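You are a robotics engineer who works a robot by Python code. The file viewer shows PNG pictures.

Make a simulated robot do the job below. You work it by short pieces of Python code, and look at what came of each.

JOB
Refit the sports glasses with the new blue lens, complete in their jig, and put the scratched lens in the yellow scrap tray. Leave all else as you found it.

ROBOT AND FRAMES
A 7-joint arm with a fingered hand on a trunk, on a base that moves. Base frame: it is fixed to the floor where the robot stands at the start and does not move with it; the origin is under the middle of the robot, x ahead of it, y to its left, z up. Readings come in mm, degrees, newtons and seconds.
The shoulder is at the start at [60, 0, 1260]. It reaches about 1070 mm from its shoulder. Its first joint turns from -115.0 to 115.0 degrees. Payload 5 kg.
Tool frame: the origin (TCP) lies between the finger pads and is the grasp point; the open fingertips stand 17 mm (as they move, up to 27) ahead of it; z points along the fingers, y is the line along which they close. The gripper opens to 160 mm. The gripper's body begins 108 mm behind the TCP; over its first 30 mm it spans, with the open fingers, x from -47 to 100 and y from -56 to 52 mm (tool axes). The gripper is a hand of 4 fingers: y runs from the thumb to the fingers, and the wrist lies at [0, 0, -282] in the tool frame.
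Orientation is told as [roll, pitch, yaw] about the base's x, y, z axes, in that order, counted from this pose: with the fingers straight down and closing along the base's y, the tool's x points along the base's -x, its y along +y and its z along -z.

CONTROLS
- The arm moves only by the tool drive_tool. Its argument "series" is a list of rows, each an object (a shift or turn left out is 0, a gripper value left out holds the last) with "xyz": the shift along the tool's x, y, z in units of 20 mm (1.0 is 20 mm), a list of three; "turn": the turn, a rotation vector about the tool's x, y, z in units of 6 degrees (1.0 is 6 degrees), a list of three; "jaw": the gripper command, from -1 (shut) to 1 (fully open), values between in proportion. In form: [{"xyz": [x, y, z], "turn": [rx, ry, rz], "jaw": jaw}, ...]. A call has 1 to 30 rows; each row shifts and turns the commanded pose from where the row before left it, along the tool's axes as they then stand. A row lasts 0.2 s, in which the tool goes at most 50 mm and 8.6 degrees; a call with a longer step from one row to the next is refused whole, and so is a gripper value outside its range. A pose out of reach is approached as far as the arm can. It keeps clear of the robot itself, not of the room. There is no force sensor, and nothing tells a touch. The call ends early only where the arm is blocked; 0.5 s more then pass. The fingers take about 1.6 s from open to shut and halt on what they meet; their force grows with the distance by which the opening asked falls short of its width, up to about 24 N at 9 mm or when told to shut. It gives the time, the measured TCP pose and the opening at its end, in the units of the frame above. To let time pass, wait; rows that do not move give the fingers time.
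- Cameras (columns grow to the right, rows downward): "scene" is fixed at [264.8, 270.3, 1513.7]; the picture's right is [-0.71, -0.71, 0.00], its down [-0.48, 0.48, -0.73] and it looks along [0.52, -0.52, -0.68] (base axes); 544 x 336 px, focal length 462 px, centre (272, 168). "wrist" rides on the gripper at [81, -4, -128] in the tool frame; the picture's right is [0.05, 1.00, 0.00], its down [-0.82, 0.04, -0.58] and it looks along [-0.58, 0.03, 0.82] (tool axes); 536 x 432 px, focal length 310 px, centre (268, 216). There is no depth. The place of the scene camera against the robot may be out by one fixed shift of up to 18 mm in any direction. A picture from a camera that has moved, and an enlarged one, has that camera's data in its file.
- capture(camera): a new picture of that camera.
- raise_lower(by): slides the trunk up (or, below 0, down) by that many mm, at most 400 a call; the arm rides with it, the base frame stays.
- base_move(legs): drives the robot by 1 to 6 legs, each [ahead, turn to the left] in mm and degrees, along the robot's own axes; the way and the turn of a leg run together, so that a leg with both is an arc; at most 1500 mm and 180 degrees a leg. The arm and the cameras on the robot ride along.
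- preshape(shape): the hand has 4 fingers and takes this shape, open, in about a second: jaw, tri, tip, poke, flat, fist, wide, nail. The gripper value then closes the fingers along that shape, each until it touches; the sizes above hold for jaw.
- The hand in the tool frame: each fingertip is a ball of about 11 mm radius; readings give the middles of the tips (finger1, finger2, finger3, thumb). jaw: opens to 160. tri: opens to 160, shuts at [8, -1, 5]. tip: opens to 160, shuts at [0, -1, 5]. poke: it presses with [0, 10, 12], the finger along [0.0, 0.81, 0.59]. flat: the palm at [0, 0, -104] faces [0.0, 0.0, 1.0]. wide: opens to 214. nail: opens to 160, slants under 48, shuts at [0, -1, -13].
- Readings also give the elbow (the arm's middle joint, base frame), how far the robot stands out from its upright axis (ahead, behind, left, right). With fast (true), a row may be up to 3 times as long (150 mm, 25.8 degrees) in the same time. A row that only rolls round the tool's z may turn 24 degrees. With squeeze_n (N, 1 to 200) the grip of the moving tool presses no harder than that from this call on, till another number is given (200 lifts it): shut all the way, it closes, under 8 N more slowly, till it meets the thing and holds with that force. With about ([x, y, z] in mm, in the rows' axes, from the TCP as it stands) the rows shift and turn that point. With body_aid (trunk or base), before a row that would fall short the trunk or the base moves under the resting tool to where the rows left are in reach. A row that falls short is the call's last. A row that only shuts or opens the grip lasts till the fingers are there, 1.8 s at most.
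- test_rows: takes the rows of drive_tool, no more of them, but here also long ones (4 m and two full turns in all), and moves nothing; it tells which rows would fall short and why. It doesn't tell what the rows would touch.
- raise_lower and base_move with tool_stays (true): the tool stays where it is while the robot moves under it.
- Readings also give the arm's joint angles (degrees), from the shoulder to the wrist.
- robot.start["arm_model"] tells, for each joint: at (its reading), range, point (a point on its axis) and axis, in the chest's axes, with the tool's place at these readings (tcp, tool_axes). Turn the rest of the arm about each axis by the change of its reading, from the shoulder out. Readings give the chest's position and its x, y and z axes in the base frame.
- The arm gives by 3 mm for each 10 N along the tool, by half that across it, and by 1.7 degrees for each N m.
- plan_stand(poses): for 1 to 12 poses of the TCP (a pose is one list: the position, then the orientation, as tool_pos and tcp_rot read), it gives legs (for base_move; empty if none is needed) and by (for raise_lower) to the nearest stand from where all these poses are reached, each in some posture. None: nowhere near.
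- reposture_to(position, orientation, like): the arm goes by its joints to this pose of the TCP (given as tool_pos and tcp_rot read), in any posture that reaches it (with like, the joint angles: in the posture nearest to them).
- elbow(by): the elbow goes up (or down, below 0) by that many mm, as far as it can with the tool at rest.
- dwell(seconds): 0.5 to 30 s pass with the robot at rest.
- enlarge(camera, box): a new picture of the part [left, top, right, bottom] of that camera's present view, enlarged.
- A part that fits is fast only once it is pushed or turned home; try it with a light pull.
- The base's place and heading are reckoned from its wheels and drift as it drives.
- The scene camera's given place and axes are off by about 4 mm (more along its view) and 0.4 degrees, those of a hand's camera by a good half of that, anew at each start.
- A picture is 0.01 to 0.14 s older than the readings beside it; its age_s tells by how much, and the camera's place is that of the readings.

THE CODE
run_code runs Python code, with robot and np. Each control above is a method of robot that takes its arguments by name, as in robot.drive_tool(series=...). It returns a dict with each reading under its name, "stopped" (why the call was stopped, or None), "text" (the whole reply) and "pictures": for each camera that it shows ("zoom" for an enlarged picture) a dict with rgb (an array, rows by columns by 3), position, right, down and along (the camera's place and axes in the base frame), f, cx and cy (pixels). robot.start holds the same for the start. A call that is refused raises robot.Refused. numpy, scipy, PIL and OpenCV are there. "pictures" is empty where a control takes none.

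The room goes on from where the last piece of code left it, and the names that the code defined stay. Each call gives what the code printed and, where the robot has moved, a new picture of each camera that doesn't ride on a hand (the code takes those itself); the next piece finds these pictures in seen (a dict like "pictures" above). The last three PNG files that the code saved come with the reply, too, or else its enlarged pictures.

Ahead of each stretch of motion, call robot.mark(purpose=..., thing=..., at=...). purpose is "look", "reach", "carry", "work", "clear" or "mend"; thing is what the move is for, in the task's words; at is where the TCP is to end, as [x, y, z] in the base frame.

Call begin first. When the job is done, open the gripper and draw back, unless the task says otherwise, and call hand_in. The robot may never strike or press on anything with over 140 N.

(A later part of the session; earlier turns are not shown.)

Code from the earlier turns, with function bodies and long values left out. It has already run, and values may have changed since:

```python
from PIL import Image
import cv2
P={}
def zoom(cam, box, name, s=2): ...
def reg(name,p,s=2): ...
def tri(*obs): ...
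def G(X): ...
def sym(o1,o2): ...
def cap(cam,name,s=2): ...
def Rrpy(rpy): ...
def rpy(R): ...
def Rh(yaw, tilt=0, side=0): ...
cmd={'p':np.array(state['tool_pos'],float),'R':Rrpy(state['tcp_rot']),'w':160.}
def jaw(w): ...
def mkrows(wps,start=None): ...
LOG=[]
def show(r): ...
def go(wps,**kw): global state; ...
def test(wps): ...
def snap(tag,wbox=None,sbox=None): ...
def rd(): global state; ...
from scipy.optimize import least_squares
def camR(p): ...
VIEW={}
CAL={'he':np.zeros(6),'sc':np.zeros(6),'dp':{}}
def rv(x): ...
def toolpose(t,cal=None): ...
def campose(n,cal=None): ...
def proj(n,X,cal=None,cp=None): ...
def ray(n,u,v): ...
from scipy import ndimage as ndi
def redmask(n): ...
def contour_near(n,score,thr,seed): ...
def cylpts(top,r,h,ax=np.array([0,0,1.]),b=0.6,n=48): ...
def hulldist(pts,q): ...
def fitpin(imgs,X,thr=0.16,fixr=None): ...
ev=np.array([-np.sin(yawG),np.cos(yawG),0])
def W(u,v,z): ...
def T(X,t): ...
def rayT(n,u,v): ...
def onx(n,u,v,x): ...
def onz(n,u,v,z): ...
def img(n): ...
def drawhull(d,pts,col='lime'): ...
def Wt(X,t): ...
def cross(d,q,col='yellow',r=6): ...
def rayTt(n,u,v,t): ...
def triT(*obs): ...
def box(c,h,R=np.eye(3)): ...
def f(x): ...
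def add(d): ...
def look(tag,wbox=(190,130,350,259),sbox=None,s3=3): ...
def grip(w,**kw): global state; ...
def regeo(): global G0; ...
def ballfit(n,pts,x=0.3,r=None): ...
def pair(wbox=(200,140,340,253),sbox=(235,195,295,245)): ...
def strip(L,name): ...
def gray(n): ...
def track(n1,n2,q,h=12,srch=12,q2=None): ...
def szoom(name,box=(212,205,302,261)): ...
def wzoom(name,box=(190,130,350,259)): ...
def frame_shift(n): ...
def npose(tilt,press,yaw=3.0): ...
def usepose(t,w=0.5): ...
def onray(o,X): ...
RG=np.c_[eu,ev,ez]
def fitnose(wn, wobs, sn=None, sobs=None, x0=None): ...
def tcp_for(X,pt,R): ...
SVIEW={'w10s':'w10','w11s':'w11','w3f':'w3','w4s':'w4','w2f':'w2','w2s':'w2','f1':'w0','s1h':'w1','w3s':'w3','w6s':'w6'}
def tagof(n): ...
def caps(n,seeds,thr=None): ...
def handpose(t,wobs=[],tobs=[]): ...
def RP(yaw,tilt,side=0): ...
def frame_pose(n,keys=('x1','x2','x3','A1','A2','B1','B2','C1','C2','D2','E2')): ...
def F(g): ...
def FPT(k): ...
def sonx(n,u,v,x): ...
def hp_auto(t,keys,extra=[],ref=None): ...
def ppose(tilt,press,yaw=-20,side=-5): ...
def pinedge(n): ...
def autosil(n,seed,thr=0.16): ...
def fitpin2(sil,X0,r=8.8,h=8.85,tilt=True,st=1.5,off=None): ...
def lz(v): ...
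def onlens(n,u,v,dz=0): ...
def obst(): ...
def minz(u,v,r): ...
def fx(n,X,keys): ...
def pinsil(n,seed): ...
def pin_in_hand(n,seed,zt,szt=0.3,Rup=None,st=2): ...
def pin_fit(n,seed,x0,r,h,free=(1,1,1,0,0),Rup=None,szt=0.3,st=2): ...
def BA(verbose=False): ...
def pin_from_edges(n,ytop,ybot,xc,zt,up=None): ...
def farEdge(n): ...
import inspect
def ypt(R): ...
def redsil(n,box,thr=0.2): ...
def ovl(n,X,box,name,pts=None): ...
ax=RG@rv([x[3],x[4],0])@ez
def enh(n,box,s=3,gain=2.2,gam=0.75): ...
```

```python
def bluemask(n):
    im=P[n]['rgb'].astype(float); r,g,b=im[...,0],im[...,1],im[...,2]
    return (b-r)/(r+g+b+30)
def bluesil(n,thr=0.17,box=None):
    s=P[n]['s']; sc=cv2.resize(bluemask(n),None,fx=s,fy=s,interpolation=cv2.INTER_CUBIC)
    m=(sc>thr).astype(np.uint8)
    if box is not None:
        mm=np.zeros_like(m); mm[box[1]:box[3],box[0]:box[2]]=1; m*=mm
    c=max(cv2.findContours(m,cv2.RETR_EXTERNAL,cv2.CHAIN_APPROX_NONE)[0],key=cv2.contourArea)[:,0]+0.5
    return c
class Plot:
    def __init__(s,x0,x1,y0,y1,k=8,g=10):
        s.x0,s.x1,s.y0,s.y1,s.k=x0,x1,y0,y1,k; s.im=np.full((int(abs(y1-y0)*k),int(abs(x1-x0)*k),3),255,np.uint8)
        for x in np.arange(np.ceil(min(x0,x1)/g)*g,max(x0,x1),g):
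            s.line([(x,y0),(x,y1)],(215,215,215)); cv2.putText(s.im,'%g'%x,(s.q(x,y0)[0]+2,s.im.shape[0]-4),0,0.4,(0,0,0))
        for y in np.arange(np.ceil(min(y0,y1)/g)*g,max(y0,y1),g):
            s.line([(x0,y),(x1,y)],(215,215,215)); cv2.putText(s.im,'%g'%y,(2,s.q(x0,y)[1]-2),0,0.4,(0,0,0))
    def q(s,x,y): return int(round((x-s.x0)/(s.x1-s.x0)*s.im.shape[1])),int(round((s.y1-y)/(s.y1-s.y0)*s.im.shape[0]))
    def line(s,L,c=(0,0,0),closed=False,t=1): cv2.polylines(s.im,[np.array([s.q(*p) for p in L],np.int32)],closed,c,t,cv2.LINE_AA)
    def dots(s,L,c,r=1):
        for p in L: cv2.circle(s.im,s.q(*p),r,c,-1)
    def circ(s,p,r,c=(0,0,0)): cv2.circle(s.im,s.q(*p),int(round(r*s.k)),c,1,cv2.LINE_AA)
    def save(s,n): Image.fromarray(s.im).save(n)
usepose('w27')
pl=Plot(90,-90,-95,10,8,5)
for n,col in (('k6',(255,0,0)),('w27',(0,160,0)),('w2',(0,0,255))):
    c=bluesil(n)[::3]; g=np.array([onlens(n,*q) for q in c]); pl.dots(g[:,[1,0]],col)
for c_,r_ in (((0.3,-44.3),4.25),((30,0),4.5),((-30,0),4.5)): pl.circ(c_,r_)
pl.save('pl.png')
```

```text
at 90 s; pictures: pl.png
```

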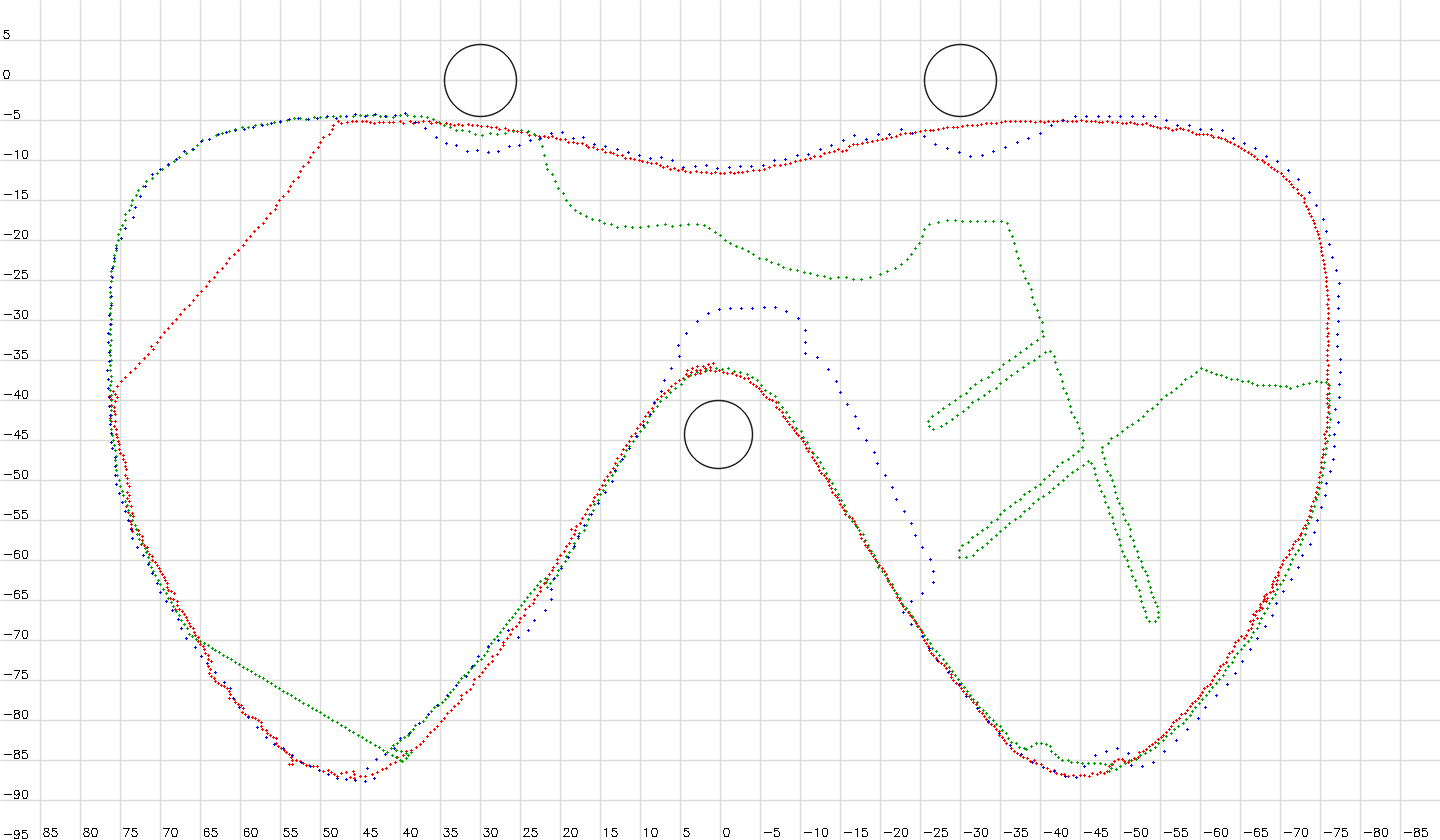

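```python
from scipy.interpolate import CubicSpline
from scipy.spatial import cKDTree
H0=np.array([(-11.5,0),(-10.2,10),(-7.5,20),(-5.6,32),(-5,45),(-6.5,60),(-11.5,70),(-20,75),(-35,76),(-50,75),(-62,70.5),(-75,62.5),(-84,54),(-87,46),(-84,38.5),(-74,29.8),(-60,20.2),(-48,12.7),(-41,8),(-37.3,4),(-36.2,0)],float)
def _norms(H):
    F=np.concatenate([H,H[-2:0:-1]*[1,-1]]); t=np.roll(F,-1,0)-np.roll(F,1,0); t/=np.linalg.norm(t,axis=1)[:,None]
    return np.c_[t[:,1],-t[:,0]][:len(H)]
N0=_norms(H0)
def outline(d=None,n=500):
    H=H0 if d is None else H0+N0*d[:,None]
    F=np.concatenate([H,H[-2:0:-1]*[1,-1],H[:1]]); F0=np.concatenate([H0,H0[-2:0:-1]*[1,-1],H0[:1]])
    s=np.r_[0,np.cumsum(np.linalg.norm(np.diff(F0,axis=0),axis=1))]
    return CubicSpline(s,F,bc_type='periodic')(np.linspace(0,s[-1],n,endpoint=False))
def lens3(O,k,t=0):
    # lens coords: origin on the top surface at u=-24 (waist centre)
    sl=2*k*O[:,1]; nn=np.c_[0*sl,-sl,1+0*sl]/np.sqrt(1+sl**2)[:,None]
    return np.c_[O[:,0]+24,O[:,1],k*O[:,1]**2]-t*nn
def lensW(X,pose): return W(*pose[:3])+X@(RG@rv(pose[3:6])).T
def sdist(poly,q):
    tr=cKDTree(poly); _,i=tr.query(q); t=np.roll(poly,-1,0)-np.roll(poly,1,0); t/=np.linalg.norm(t,axis=1)[:,None]
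    a=np.sum(poly[:,0]*np.roll(poly[:,1],-1)-np.roll(poly[:,0],-1)*poly[:,1]); nn=np.c_[t[:,1],-t[:,0]]*np.sign(a)
    return np.sum((q-poly[i])*nn[i],1)
def edgeref(n,c,w=4):
    # refine contour points to the half-way colour along the normal
    s=P[n]['s']; im=P[n]['rgb'].astype(np.float32); cs=ndi.gaussian_filter1d(c,6,axis=0,mode='wrap')
    t=np.roll(cs,-3,0)-np.roll(cs,3,0); t/=np.linalg.norm(t,axis=1)[:,None]+1e-9; nn=np.c_[t[:,1],-t[:,0]]
    r=np.linspace(-w*s/2*1.5,w*s/2*1.5,25); pts=cs[:,None]+nn[:,None]*r[None,:,None]
    v=cv2.remap(im,(pts[...,0]/s-.5).astype(np.float32),(pts[...,1]/s-.5).astype(np.float32),cv2.INTER_CUBIC)
    y=v@np.array([.3,.59,.11]); cb=v[...,2]-v[...,0]
    g=np.abs(np.gradient(y,axis=1))*2+np.abs(np.gradient(cb,axis=1)); g=g**3; off=(g*r).sum(1)/(g.sum(1)+1e-9)
    return cs+nn*off[:,None]
c3=edgeref('k3',bluesil('k3',box=(250,60,1300,850)),3)[::5]
c6=edgeref('k6',bluesil('k6'),3)[::5]; g6=np.array([onlens('k6',*q) for q in c6])
m6=(g6[:,1]<46)|(g6[:,0]<-42); c6=c6[m6]; g6=g6[m6]
c27=edgeref('w27',bluesil('w27'),3)[::4]; g27=np.array([onlens('w27',*q) for q in c27]); O=outline()
m=(np.abs(sdist(O,g27[:,:2]))<1.5)&~((g27[:,1]<38)&(g27[:,0]>-30))&~((g27[:,1]>15)&(g27[:,0]<-58)&(g27[:,1]<68))&~((g27[:,0]<-82)); c27=c27[m]; g27=g27[m]
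def unpack(x): return x[:21],x[21]*1e-3,x[22],x[23:29],x[29:35]
def f(x):
    d,k,t,pn,po=unpack(x); O=outline(d); A=lens3(O,k); B=lens3(O,k,t); r=[]
    r.append(np.minimum(sdist(proj('k3',lensW(A,pn)),c3),sdist(proj('k3',lensW(B,pn)),c3))/1.5)
    for n,c,g in (('k6',c6,g6),('w27',c27,g27)):
        a=sdist(proj(n,lensW(A,po)),c); b=sdist(proj(n,lensW(B,po)),c)
        free=(np.abs(g[:,1])<14); r.append(np.where(free,np.minimum(a,b),a)/(2.5 if n=='k6' else 1.5))
    r.append([(po[2]-830.85)/0.1,(k-0.00384)/2e-5,po[3]/0.3,po[4]/0.3,pn[4]/0.3,(po[0]+24)/0.05]); r.append(d/3)
    return np.concatenate(r)
g0=G(onz('k3',735,435,818)); print(g0)
x0=np.r_[np.zeros(21),3.84,1.5,g0,0,0,0,-24,0,830.85,0,0,0]
s=least_squares(f,x0,loss='soft_l1'); d,k,t,pn,po=unpack(s.x); C=np.sqrt(np.diag(np.linalg.pinv(s.jac.T@s.jac)))
print('d',d,'k',k,'t',t,C[22]); print('new',pn,C[23:29]); print('old',po,C[29:],'rms',np.sqrt(np.mean(s.fun**2)))
im=np.array(img('k3')); O=outline(d)
for tt,col in ((0,(0,255,0)),(t,(255,255,0))): cv2.polylines(im,[(proj('k3',lensW(lens3(O,k,tt),pn))*16).astype(np.int32)],True,col,1,cv2.LINE_AA,4)
Image.fromarray(im[50:980,250:1350]).save('a.png')
```

```text
[ 89.22 204.14 818.  ]
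d [-0.29  0.06 -0.24 -0.37 -0.57 -0.72 -0.49 -0.64 -0.55 -0.55 -0.64 -0.82 -0.83 -0.34 -0.35  0.09 -0.02 -0.42 -0.48 -0.6  -0.6 ] k 0.003986000800007943 t 5.158334151790423e-07 0.15891504406470883
new [ 86.86 204.62 821.46  -0.52  -0.39  -0.34] [0.58 0.31 0.76 0.09 0.12 0.07]
old [-24.     0.12 830.53  -0.25  -0.25  -0.25] [0.05 0.04 0.14 0.06 0.13 0.04] rms 0.5165854212567388
at 90 s; pictures: a.png
```

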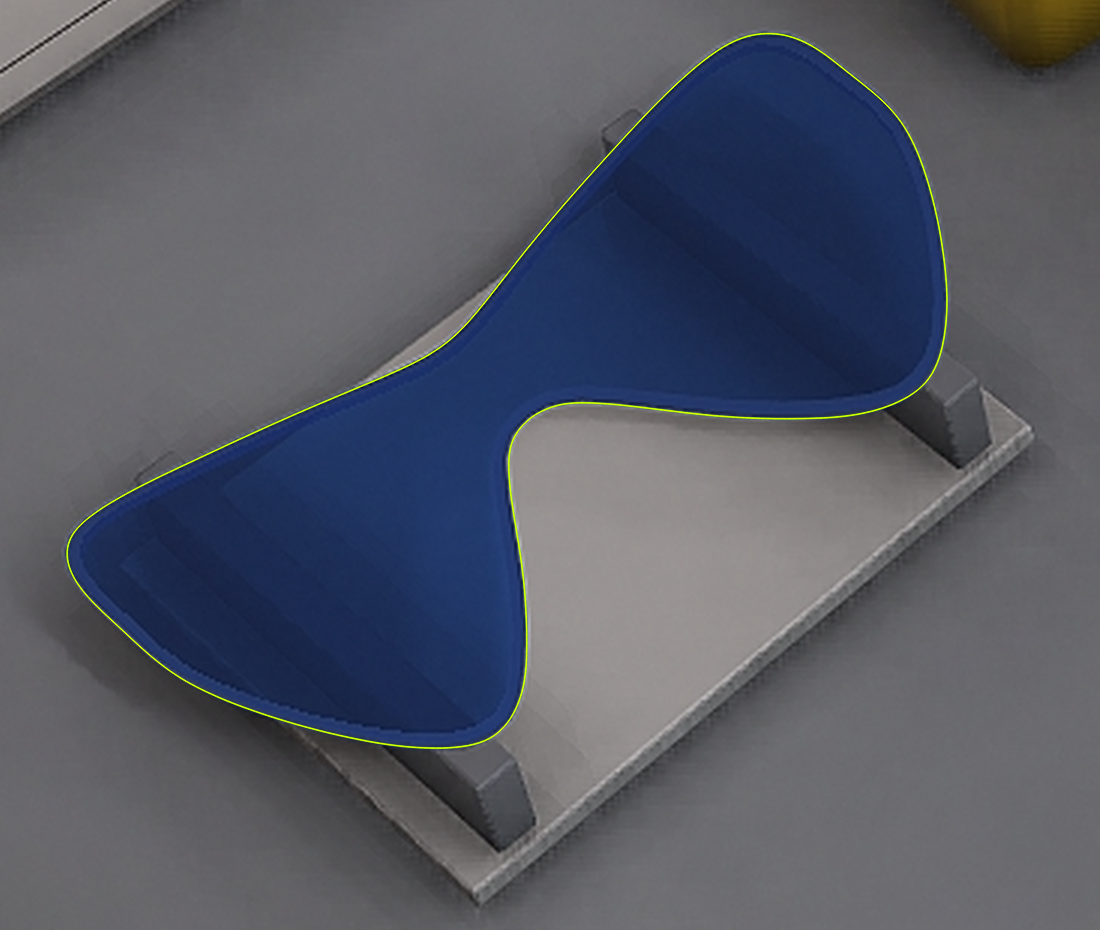

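```python
LD,LK,LNEW,LOLD=d.copy(),k,pn.copy(),po.copy()
SVIEW['k5']='w30'
def crop(n,cx,cy,h=110,s=3,gain=2.4):
    im=np.array(img(n)).astype(float); M=np.float32([[s,0,-(cx-h)*s],[0,s,-(cy-h)*s]])
    im=cv2.warpAffine(np.clip((im/255*gain)**0.7*255,0,255).astype(np.uint8),M,(2*h*s,2*h*s),flags=cv2.INTER_CUBIC)
    for x in range((cx-h)//20*20+20,cx+h,20): cv2.line(im,((x-cx+h)*s,0),((x-cx+h)*s,8),(255,255,0)); cv2.putText(im,str(x),((x-cx+h)*s-14,20),0,0.35,(255,255,0))
    for y in range((cy-h)//20*20+20,cy+h,20): cv2.line(im,(0,(y-cy+h)*s),(8,(y-cy+h)*s),(255,255,0)); cv2.putText(im,str(y),(10,(y-cy+h)*s+4),0,0.35,(255,255,0))
    return im
strip([crop('k5',570,690,125),crop('k5',1160,520,125)],'a.png')
strip([crop('w2f',480,430,125),crop('w2f',870,720,125)],'b.png')
strip([crop('w3f',520,470,125),crop('w3f',890,760,125)],'c.png')
```

```text
at 90 s; pictures: a.png, b.png, c.png
```

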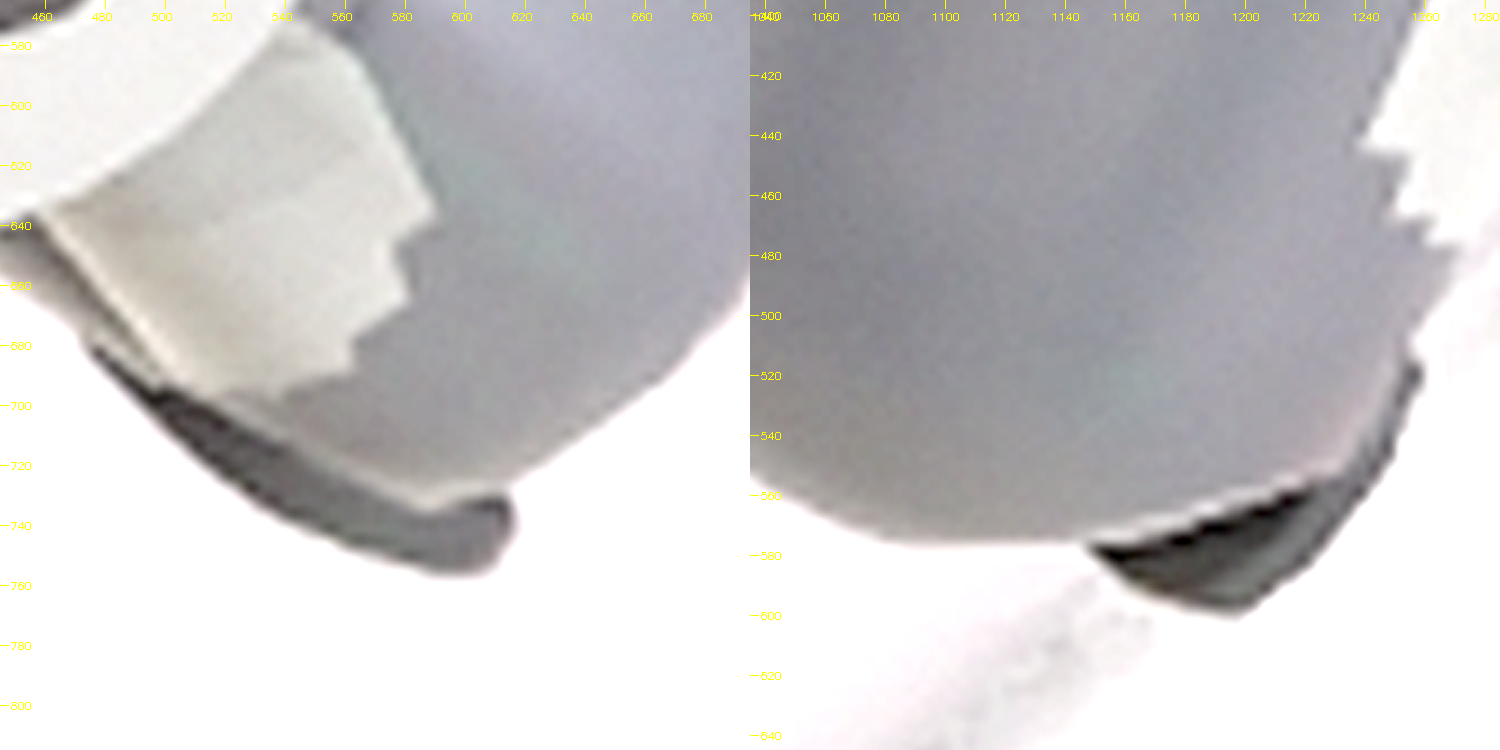

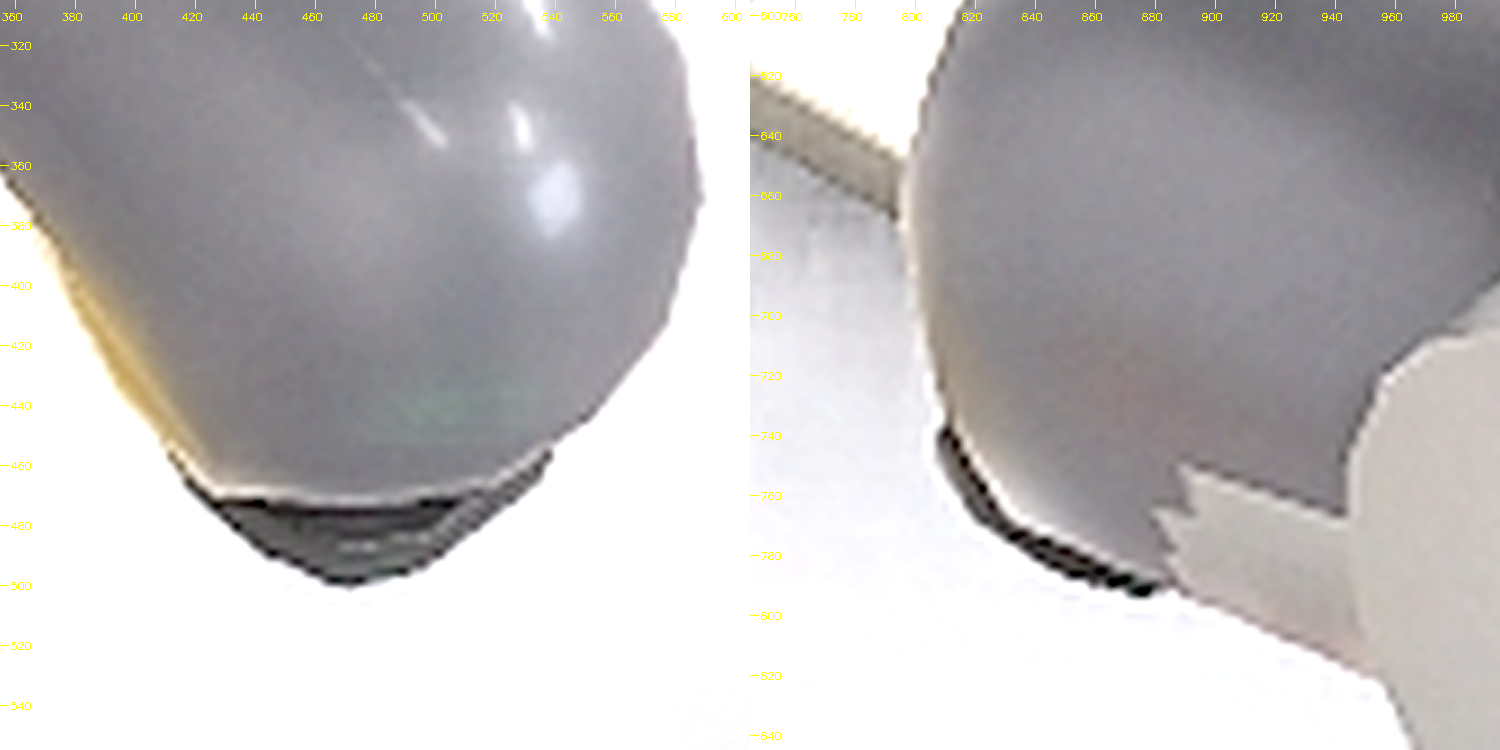

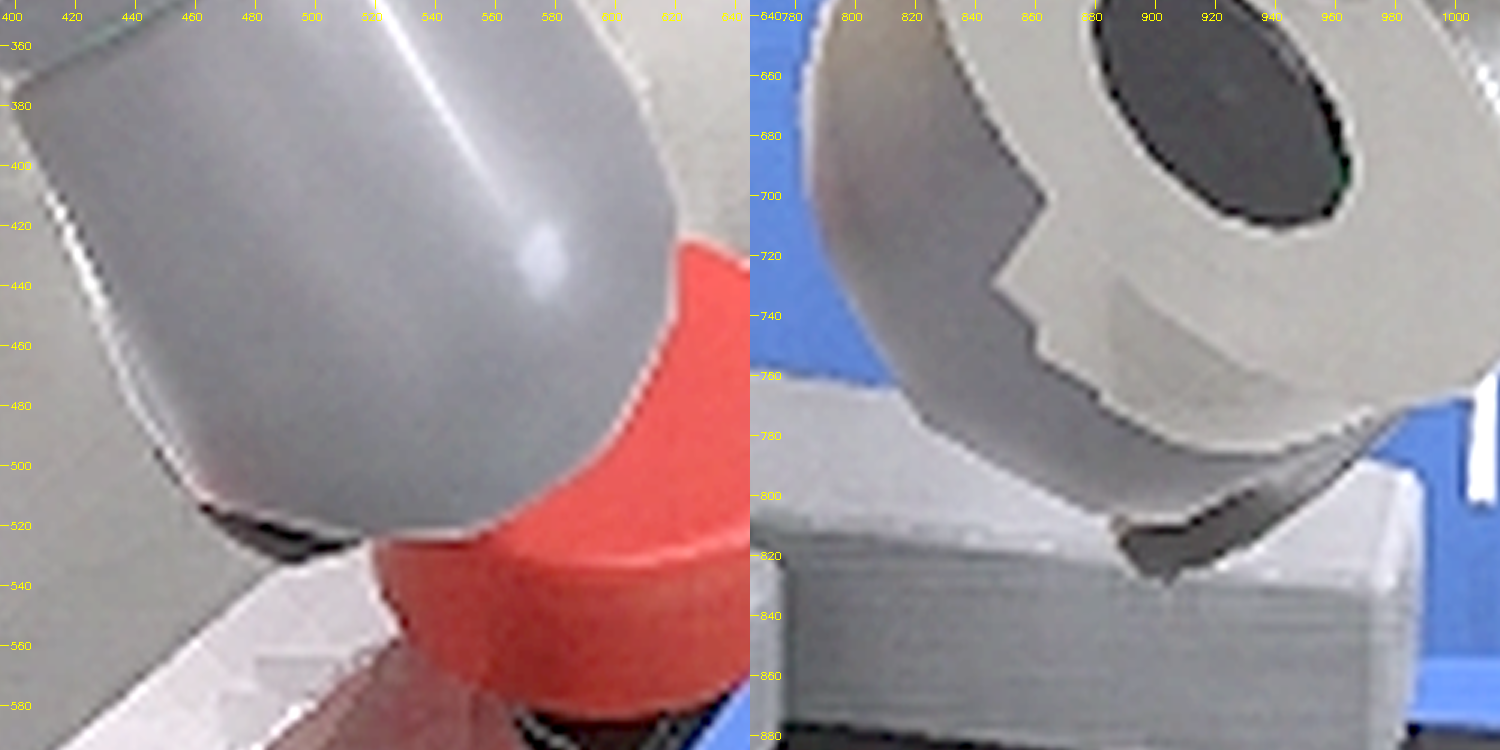

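```python
FD={'f2':{'k5':dict(cap=(453,527),ball=[(712,590),(708,630),(693,662),(665,693),(620,725),(705,550),(690,525)],nail=[(476,681),(510,715),(540,738),(575,752),(602,757),(614,749),(616,735)]),
          'w2f':dict(cap=(210,209),ball=[(589,365),(578,410),(555,440),(530,461),(490,472),(583,320)],nail=[(411,456),(425,475),(445,491),(470,501),(498,494),(522,476),(539,457)]),
          'w3f':dict(cap=(317,276),ball=[(620,430),(615,465),(593,495),(555,521),(520,524),(610,380)],nail=[(460,513),(475,526),(492,533),(512,527)])},
    'th':{'k5':dict(cap=(1360,238),ball=[(970,415),(975,470),(1000,520),(1036,552),(1085,574),(1140,575)],nail=[(1147,577),(1168,593),(1197,601),(1222,584),(1248,549),(1258,518)]),
          'w2f':dict(cap=(1053,829),ball=[(796,660),(800,700),(810,738),(803,620),(820,585),(860,545),(900,527)],nail=[(807,742),(815,762),(835,779),(862,791),(880,793)]),
          'w3f':dict(cap=(922,666),ball=[(783,680),(790,720),(820,772),(860,797),(790,640)],nail=[(886,810),(892,823),(905,828),(935,813),(968,789)])}}
def nailpts(s1,n0,hw,pit,rc,th=1.2,Ln=15):
    a=np.linspace(0,np.pi/2,7); q=[]
    for sg in (1,-1):
        q+= [(s1-rc+rc*np.cos(x),sg*(hw-rc+rc*np.sin(x))) for x in a]+[(s1-Ln+rc-rc*np.cos(x),sg*(hw-rc+rc*np.sin(x))) for x in a]
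    q=np.array(q); out=[]
    for dn in (0,-th):
        ds=q[:,0]-s1; out.append(np.c_[s1+ds*np.cos(pit)+dn*np.sin(pit),n0-ds*np.sin(pit)+dn*np.cos(pit),q[:,1]])
    return np.concatenate(out)
def fing(B,beta,sg,Q):
    # sg=+1 finger (points to -y), -1 thumb; Q (s,n,x) -> tool
    a=np.array([0,-sg*np.cos(beta),np.sin(beta)]); n=np.array([0,sg*np.sin(beta),np.cos(beta)])
    return np.r_[0,B]+np.outer(Q[:,0],a)+np.outer(Q[:,1],n)+np.outer(Q[:,2],[1,0,0])
RES={}
for fn,sg,cx,r0 in (('f2',1,10.7,11),('th',-1,13.3,13)):
    names=list(FD[fn]); x0=[]
    for n in names:
        t=SVIEW[n]; p,R=toolpose(t); D=FD[fn][n]
        def onxT(q,x): o,d=ray(n,*q); o=R.T@(o-p); d=R.T@d; return o+d*(x-o[0])/d[0]
        c=onxT(D['cap'],cx); x0+=[c[1]-sg*20,c[2]+15,0.6]
    def f(x):
        r=[]; rb,Ld,s1,n0,hw,pit,rc,Ln=x[-8:]
        for i,n in enumerate(names):
            B=x[3*i:3*i+2]; be=x[3*i+2]; t=SVIEW[n]; p,R=toolpose(t); D=FD[fn][n]
            r.append((proj(n,p+R@fing(B,be,sg,np.array([[-Ld,0,cx]]))[0])-D['cap'])/2)
            c=p+R@np.r_[0,B]; r.append([(np.linalg.norm(np.cross(c-o,d))-rb)/0.3 for o,d in (ray(n,*q) for q in D['ball'])])
            r.append(hulldist(proj(n,p+fing(B,be,sg,nailpts(s1,n0,hw,pit,rc,Ln=Ln))@R.T),np.array(D['nail'],float))/2)
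        r.append([(rb-r0)/0.5,pit/0.15,(rc-2.5)/1.5,(Ln-15)/3]); return np.concatenate(r)
    s=least_squares(f,x0+[r0,27,9,r0+0.5,6,0,2.5,15],loss='soft_l1'); C=np.sqrt(np.diag(np.linalg.pinv(s.jac.T@s.jac)))
    print(fn,'rb,Ld,s1,n0,hw,pit,rc,Ln',s.x[-8:],C[-8:],'rms',np.sqrt(np.mean(s.fun**2)))
    for i,n in enumerate(names):
        B=s.x[3*i:3*i+2]; be=s.x[3*i+2]; print('  ',n,'ball',B,'slope',np.degrees(be),'nail tip',fing(B,be,sg,np.array([[s.x[-6],s.x[-5],0]]))[0][1:])
    RES[fn]=s.x
```

```text
f2 rb,Ld,s1,n0,hw,pit,rc,Ln [10.51 25.95  9.97  8.05  6.21  0.25  3.7   9.85] [0.31 0.41 0.46 0.38 0.27 0.03 0.53 0.49] rms 0.5385874305707241
   k5 ball [25.6   0.26] slope 42.993384706463296 nail tip [23.8  12.95]
   w2f ball [ 26.72 -14.78] slope 19.620686075621272 nail tip [20.03 -3.84]
   w3f ball [22.52  0.95] slope 42.11557125920545 nail tip [20.52 13.61]
th rb,Ld,s1,n0,hw,pit,rc,Ln [13.1  23.48 12.81  9.21  7.45  0.27  3.75 10.16] [0.31 0.44 0.44 0.51 0.4  0.04 0.6  0.48] rms 0.6169743257090257
   k5 ball [-25.73  -2.37] slope 64.78318709338431 nail tip [-28.61  13.14]
   w2f ball [-29.1  -17.95] slope 18.131891621306252 nail tip [-19.79  -5.21]
   w3f ball [-29.61  -0.9 ] slope 66.32313568182619 nail tip [-32.9   14.53]
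at 90 s; pictures: none, as the robot has not moved
```

```python
RL=RP(0,10,0)
hov=W(-37.7,0,859)
g=G(cmd['p'])
wps=[(W(g[0],g[1]+3,945),RP(60,3,4),34,48),(W(-32,-235,1000),RP(44,5,3),None,48),(W(-35,-170,1022),RP(20,8,1),None,48),(W(-37,-45,1022),RL,None,48),(W(-37.7,-5,1000),RL,None,48),(W(-37.7,0,955),RL,None,48),(W(-37.7,0,880),RL,None,40),(hov,RL,None,21)]
PIV=W(-87,0,837.5)
def about(p,R,th,piv=None,extra=0,nt=np.array([0,26,12.3])):
    piv=PIV if piv is None else piv
    Q=rv(-th*ev); p2=piv+Q@(p-piv); R2=Q@R
    if extra: n=p2+R2@nt; R2=rv(-extra*ev)@R2; p2=n-R2@nt
    return p2,R2
pe,Re=about(W(-42,0,836),RL,24,extra=3); print(G(pe),ypt(Re))
print(len(mkrows(wps)[0])); test(wps+[(W(-42,0,836),RL,None,50),(pe,Re,None,50)])
```

```text
[-45.01   0.   852.95] [ 0. 37. -0.]
14
19 every row is in reach
fingertips at the last pose, as now bent (base frame): [[775.0, -110.0, 932.0], [712.0, -146.0, 862.0], [782.0, -170.0, 939.0], [670.0, -149.0, 833.0]]
at 90 s; pictures: scene
```

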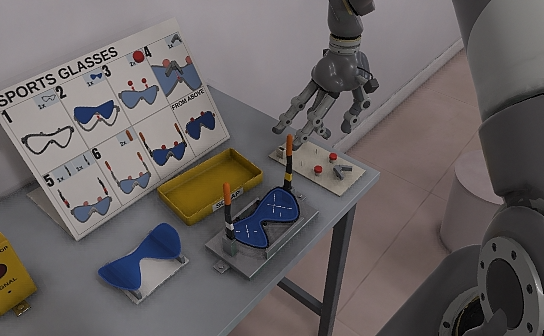

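```python
robot.mark(purpose='reach',thing='scratched lens',at=[float(x) for x in W(-37,0,836)])
hov=W(-36.5,0.4,860)
wps=[(W(g[0],g[1]+3,945),RP(60,3,4),31.6,48),(W(-32,-235,1000),RP(44,5,3),None,48),(W(-35,-170,1022),RP(20,8,1),None,48),(W(-37,-45,1022),RL,None,48),(W(-37,-5,1000),RL,None,48),(W(-36.5,0.4,955),RL,None,48),(W(-36.5,0.4,880),RL,None,40),(hov,RL,None,21)]
go(wps,squeeze_n=5)
look('w31',wbox=(200,110,340,223),sbox=(222,180,312,236)); SVIEW['w31s']='w31'; usepose('w31')
```

```text
t 93.6 stopped None pos [ 697.1 -146.   858.5] rot [9.8, -0.2, -85.0] w 33.9 | err [-0.23, -0.29, -1.5] [-0.22, 0.18, -0.0]
  tips [[29.7, 118.8, -10.1], [-0.2, 27.2, 5.5], [-30.3, 124.6, -14.9], [-0.1, -29.3, 4.0]] 
  q [22.3, 45.2, 2.8, 120.0, 17.3, 7.3, -46.2] chest [173.6, -0.8, 1260.7]
w31a (432, 536, 3) 1187.0 260.4 405.2
w31s (336, 544, 3) 2769.5 302.0 -72.0
at 94 s; pictures: scene, w31.png, w31a.png, w31s.png
```

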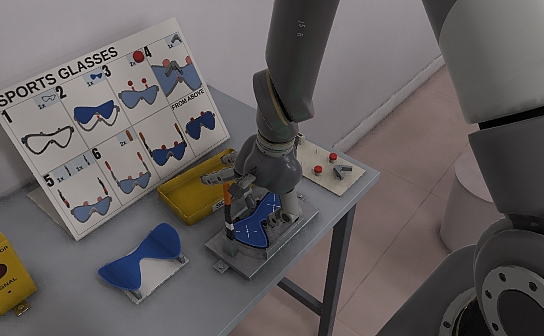

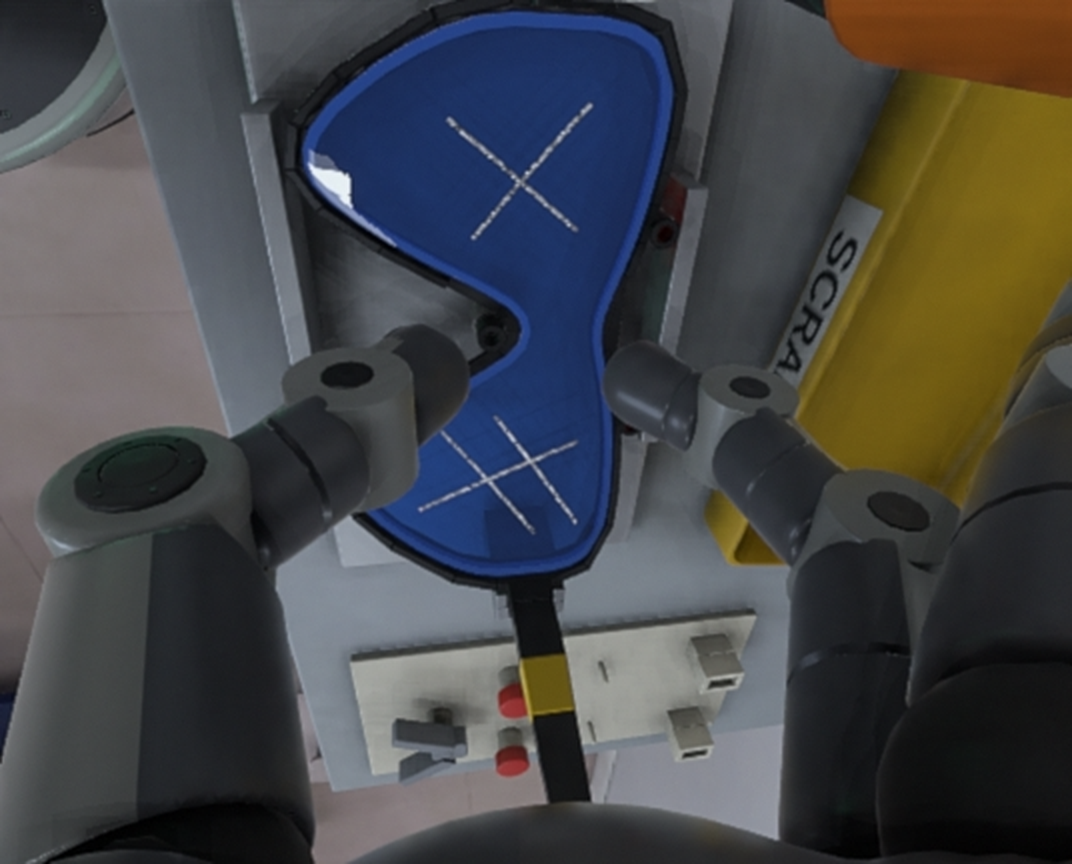

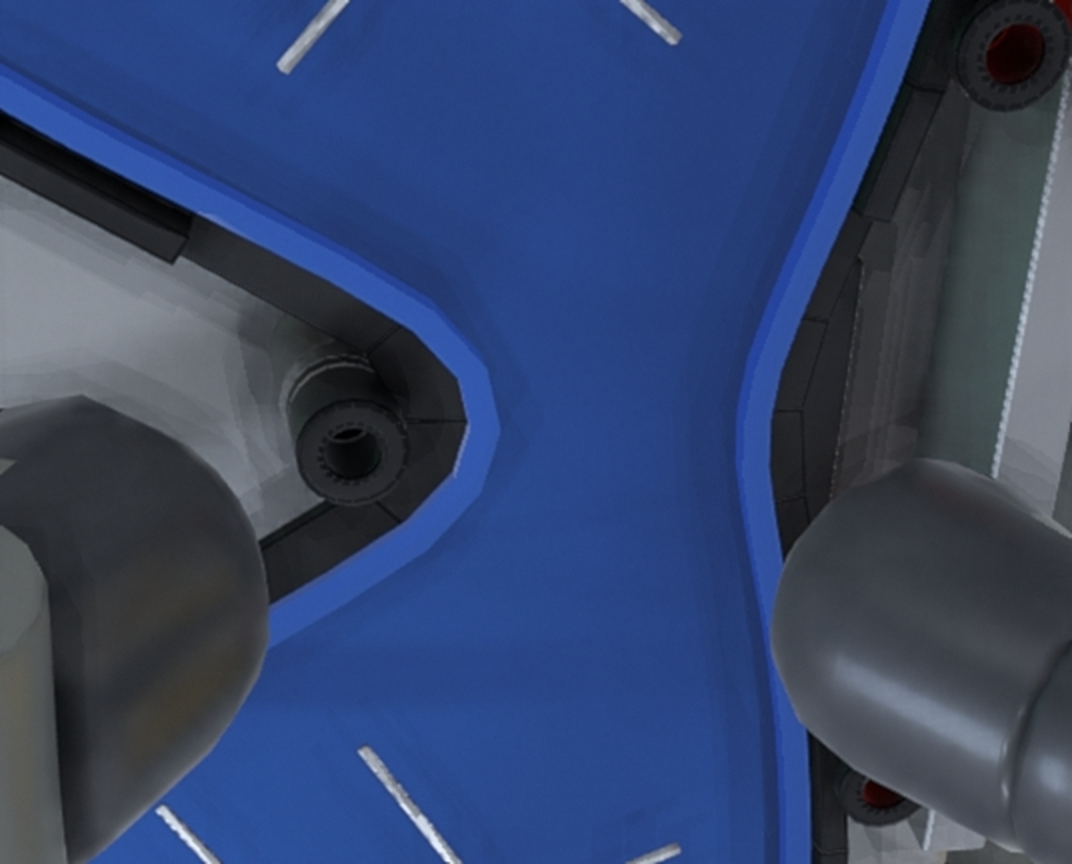

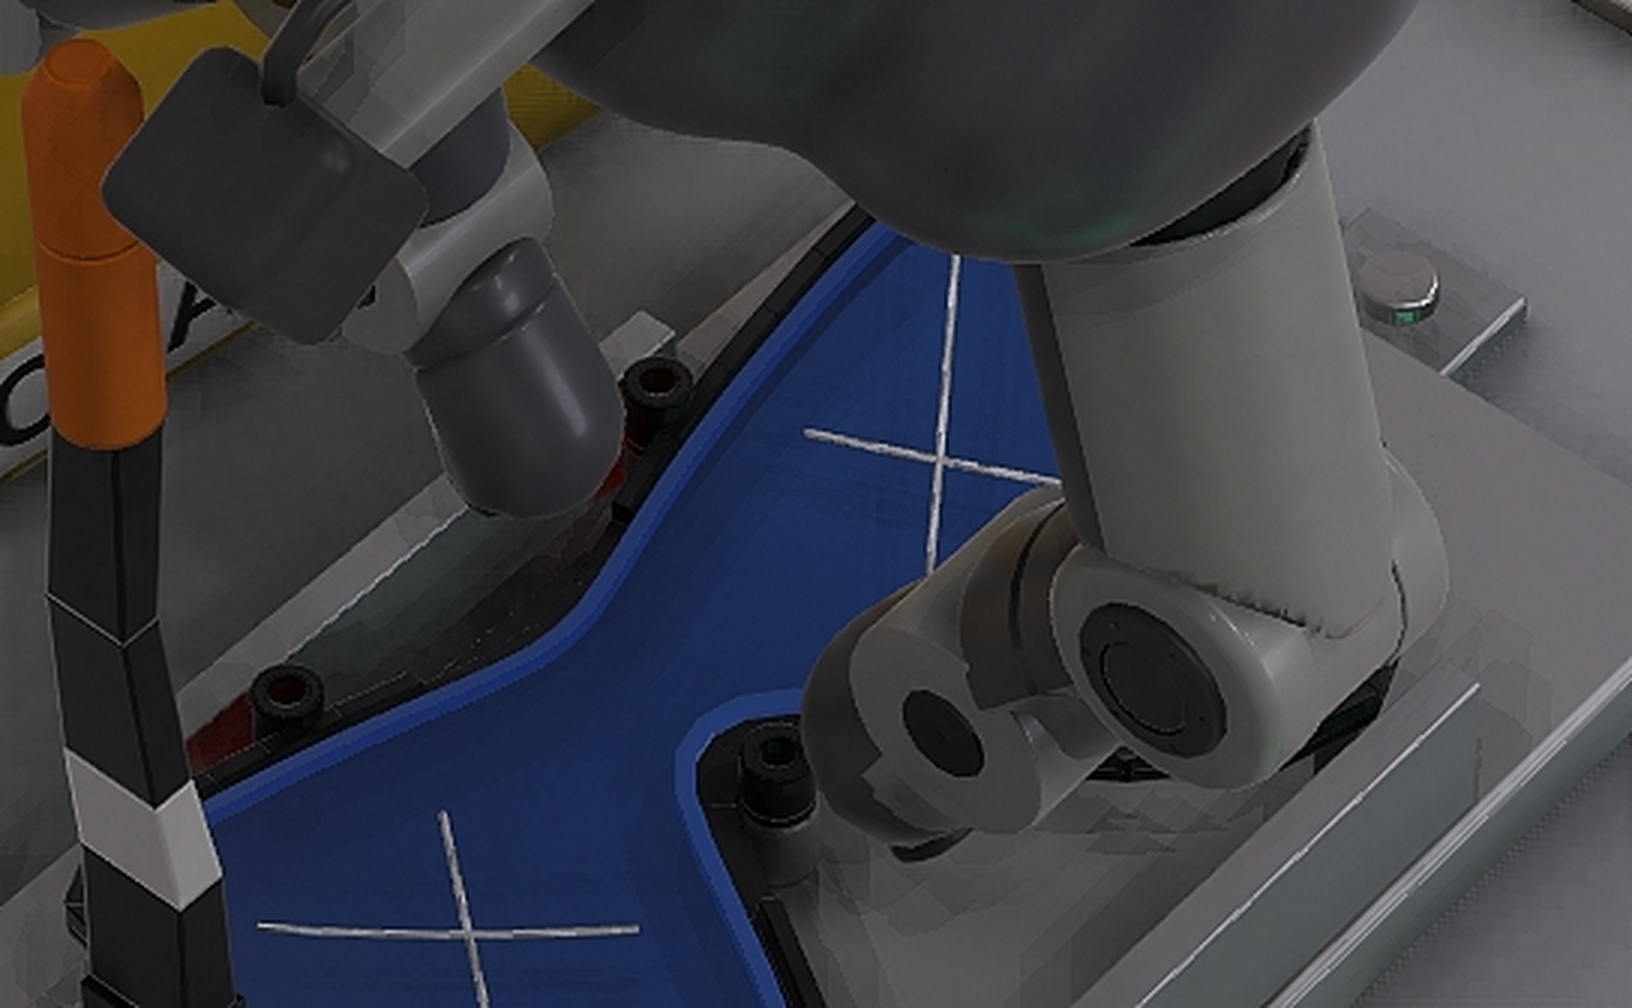

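```python
print(robot.start['arm_model'])
zoom('wrist',[255,135,345,208],'w31b'); VIEW['w31b']='w31'
zoom('scene',[232,195,284,227],'w31t',3); SVIEW['w31t']='w31'
Image.fromarray(enh('w31b',(0,0,1072,864),1,2.6)).save('a.png')
Image.fromarray(enh('w31t',(0,0,1632,1008),1,2.6)).save('b.png')
```

```text
{'at': [50.26, 32.3, 10.9, 117.6, -20.53, 36.03, -130.55], 'range': [[-112.0, 112.0], [-18.0, 155.0], [-147.0, 147.0], [2.0, 147.0], [-164.0, 164.0], [-164.0, 164.0], [-172.0, 172.0]], 'point': [[60.0, 0.1, -99.9], [59.9, 0.1, 0.1], [99.6, -47.6, 98.2], [218.8, -179.3, 306.4], [298.6, -236.9, 218.6], [416.5, -308.6, -10.3], [416.5, -308.6, -80.3]], 'axis': [[0.0, -0.0001, -1.0], [0.769, 0.6393, 0.0], [0.3415, -0.4108, 0.8453], [0.6529, 0.7507, 0.101], [0.4409, -0.2682, -0.8566], [0.563, 0.6579, -0.5002], [0.0, 0.0, -1.0]], 'slides': [False, False, False, False, False, False, False], 'tcp': [416.5, -308.6, -292.1], 'tool_axes': [[-1.0, 0.0, 0.0], [0.0, 1.0, 0.0], [0.0, 0.0, -1.0]]}
w31b (432, 536, 3) 1837.5 78.6 479.3
w31t (336, 544, 3) 4828.8 418.5 -281.8
at 94 s; pictures: w31t.png, a.png, b.png
```

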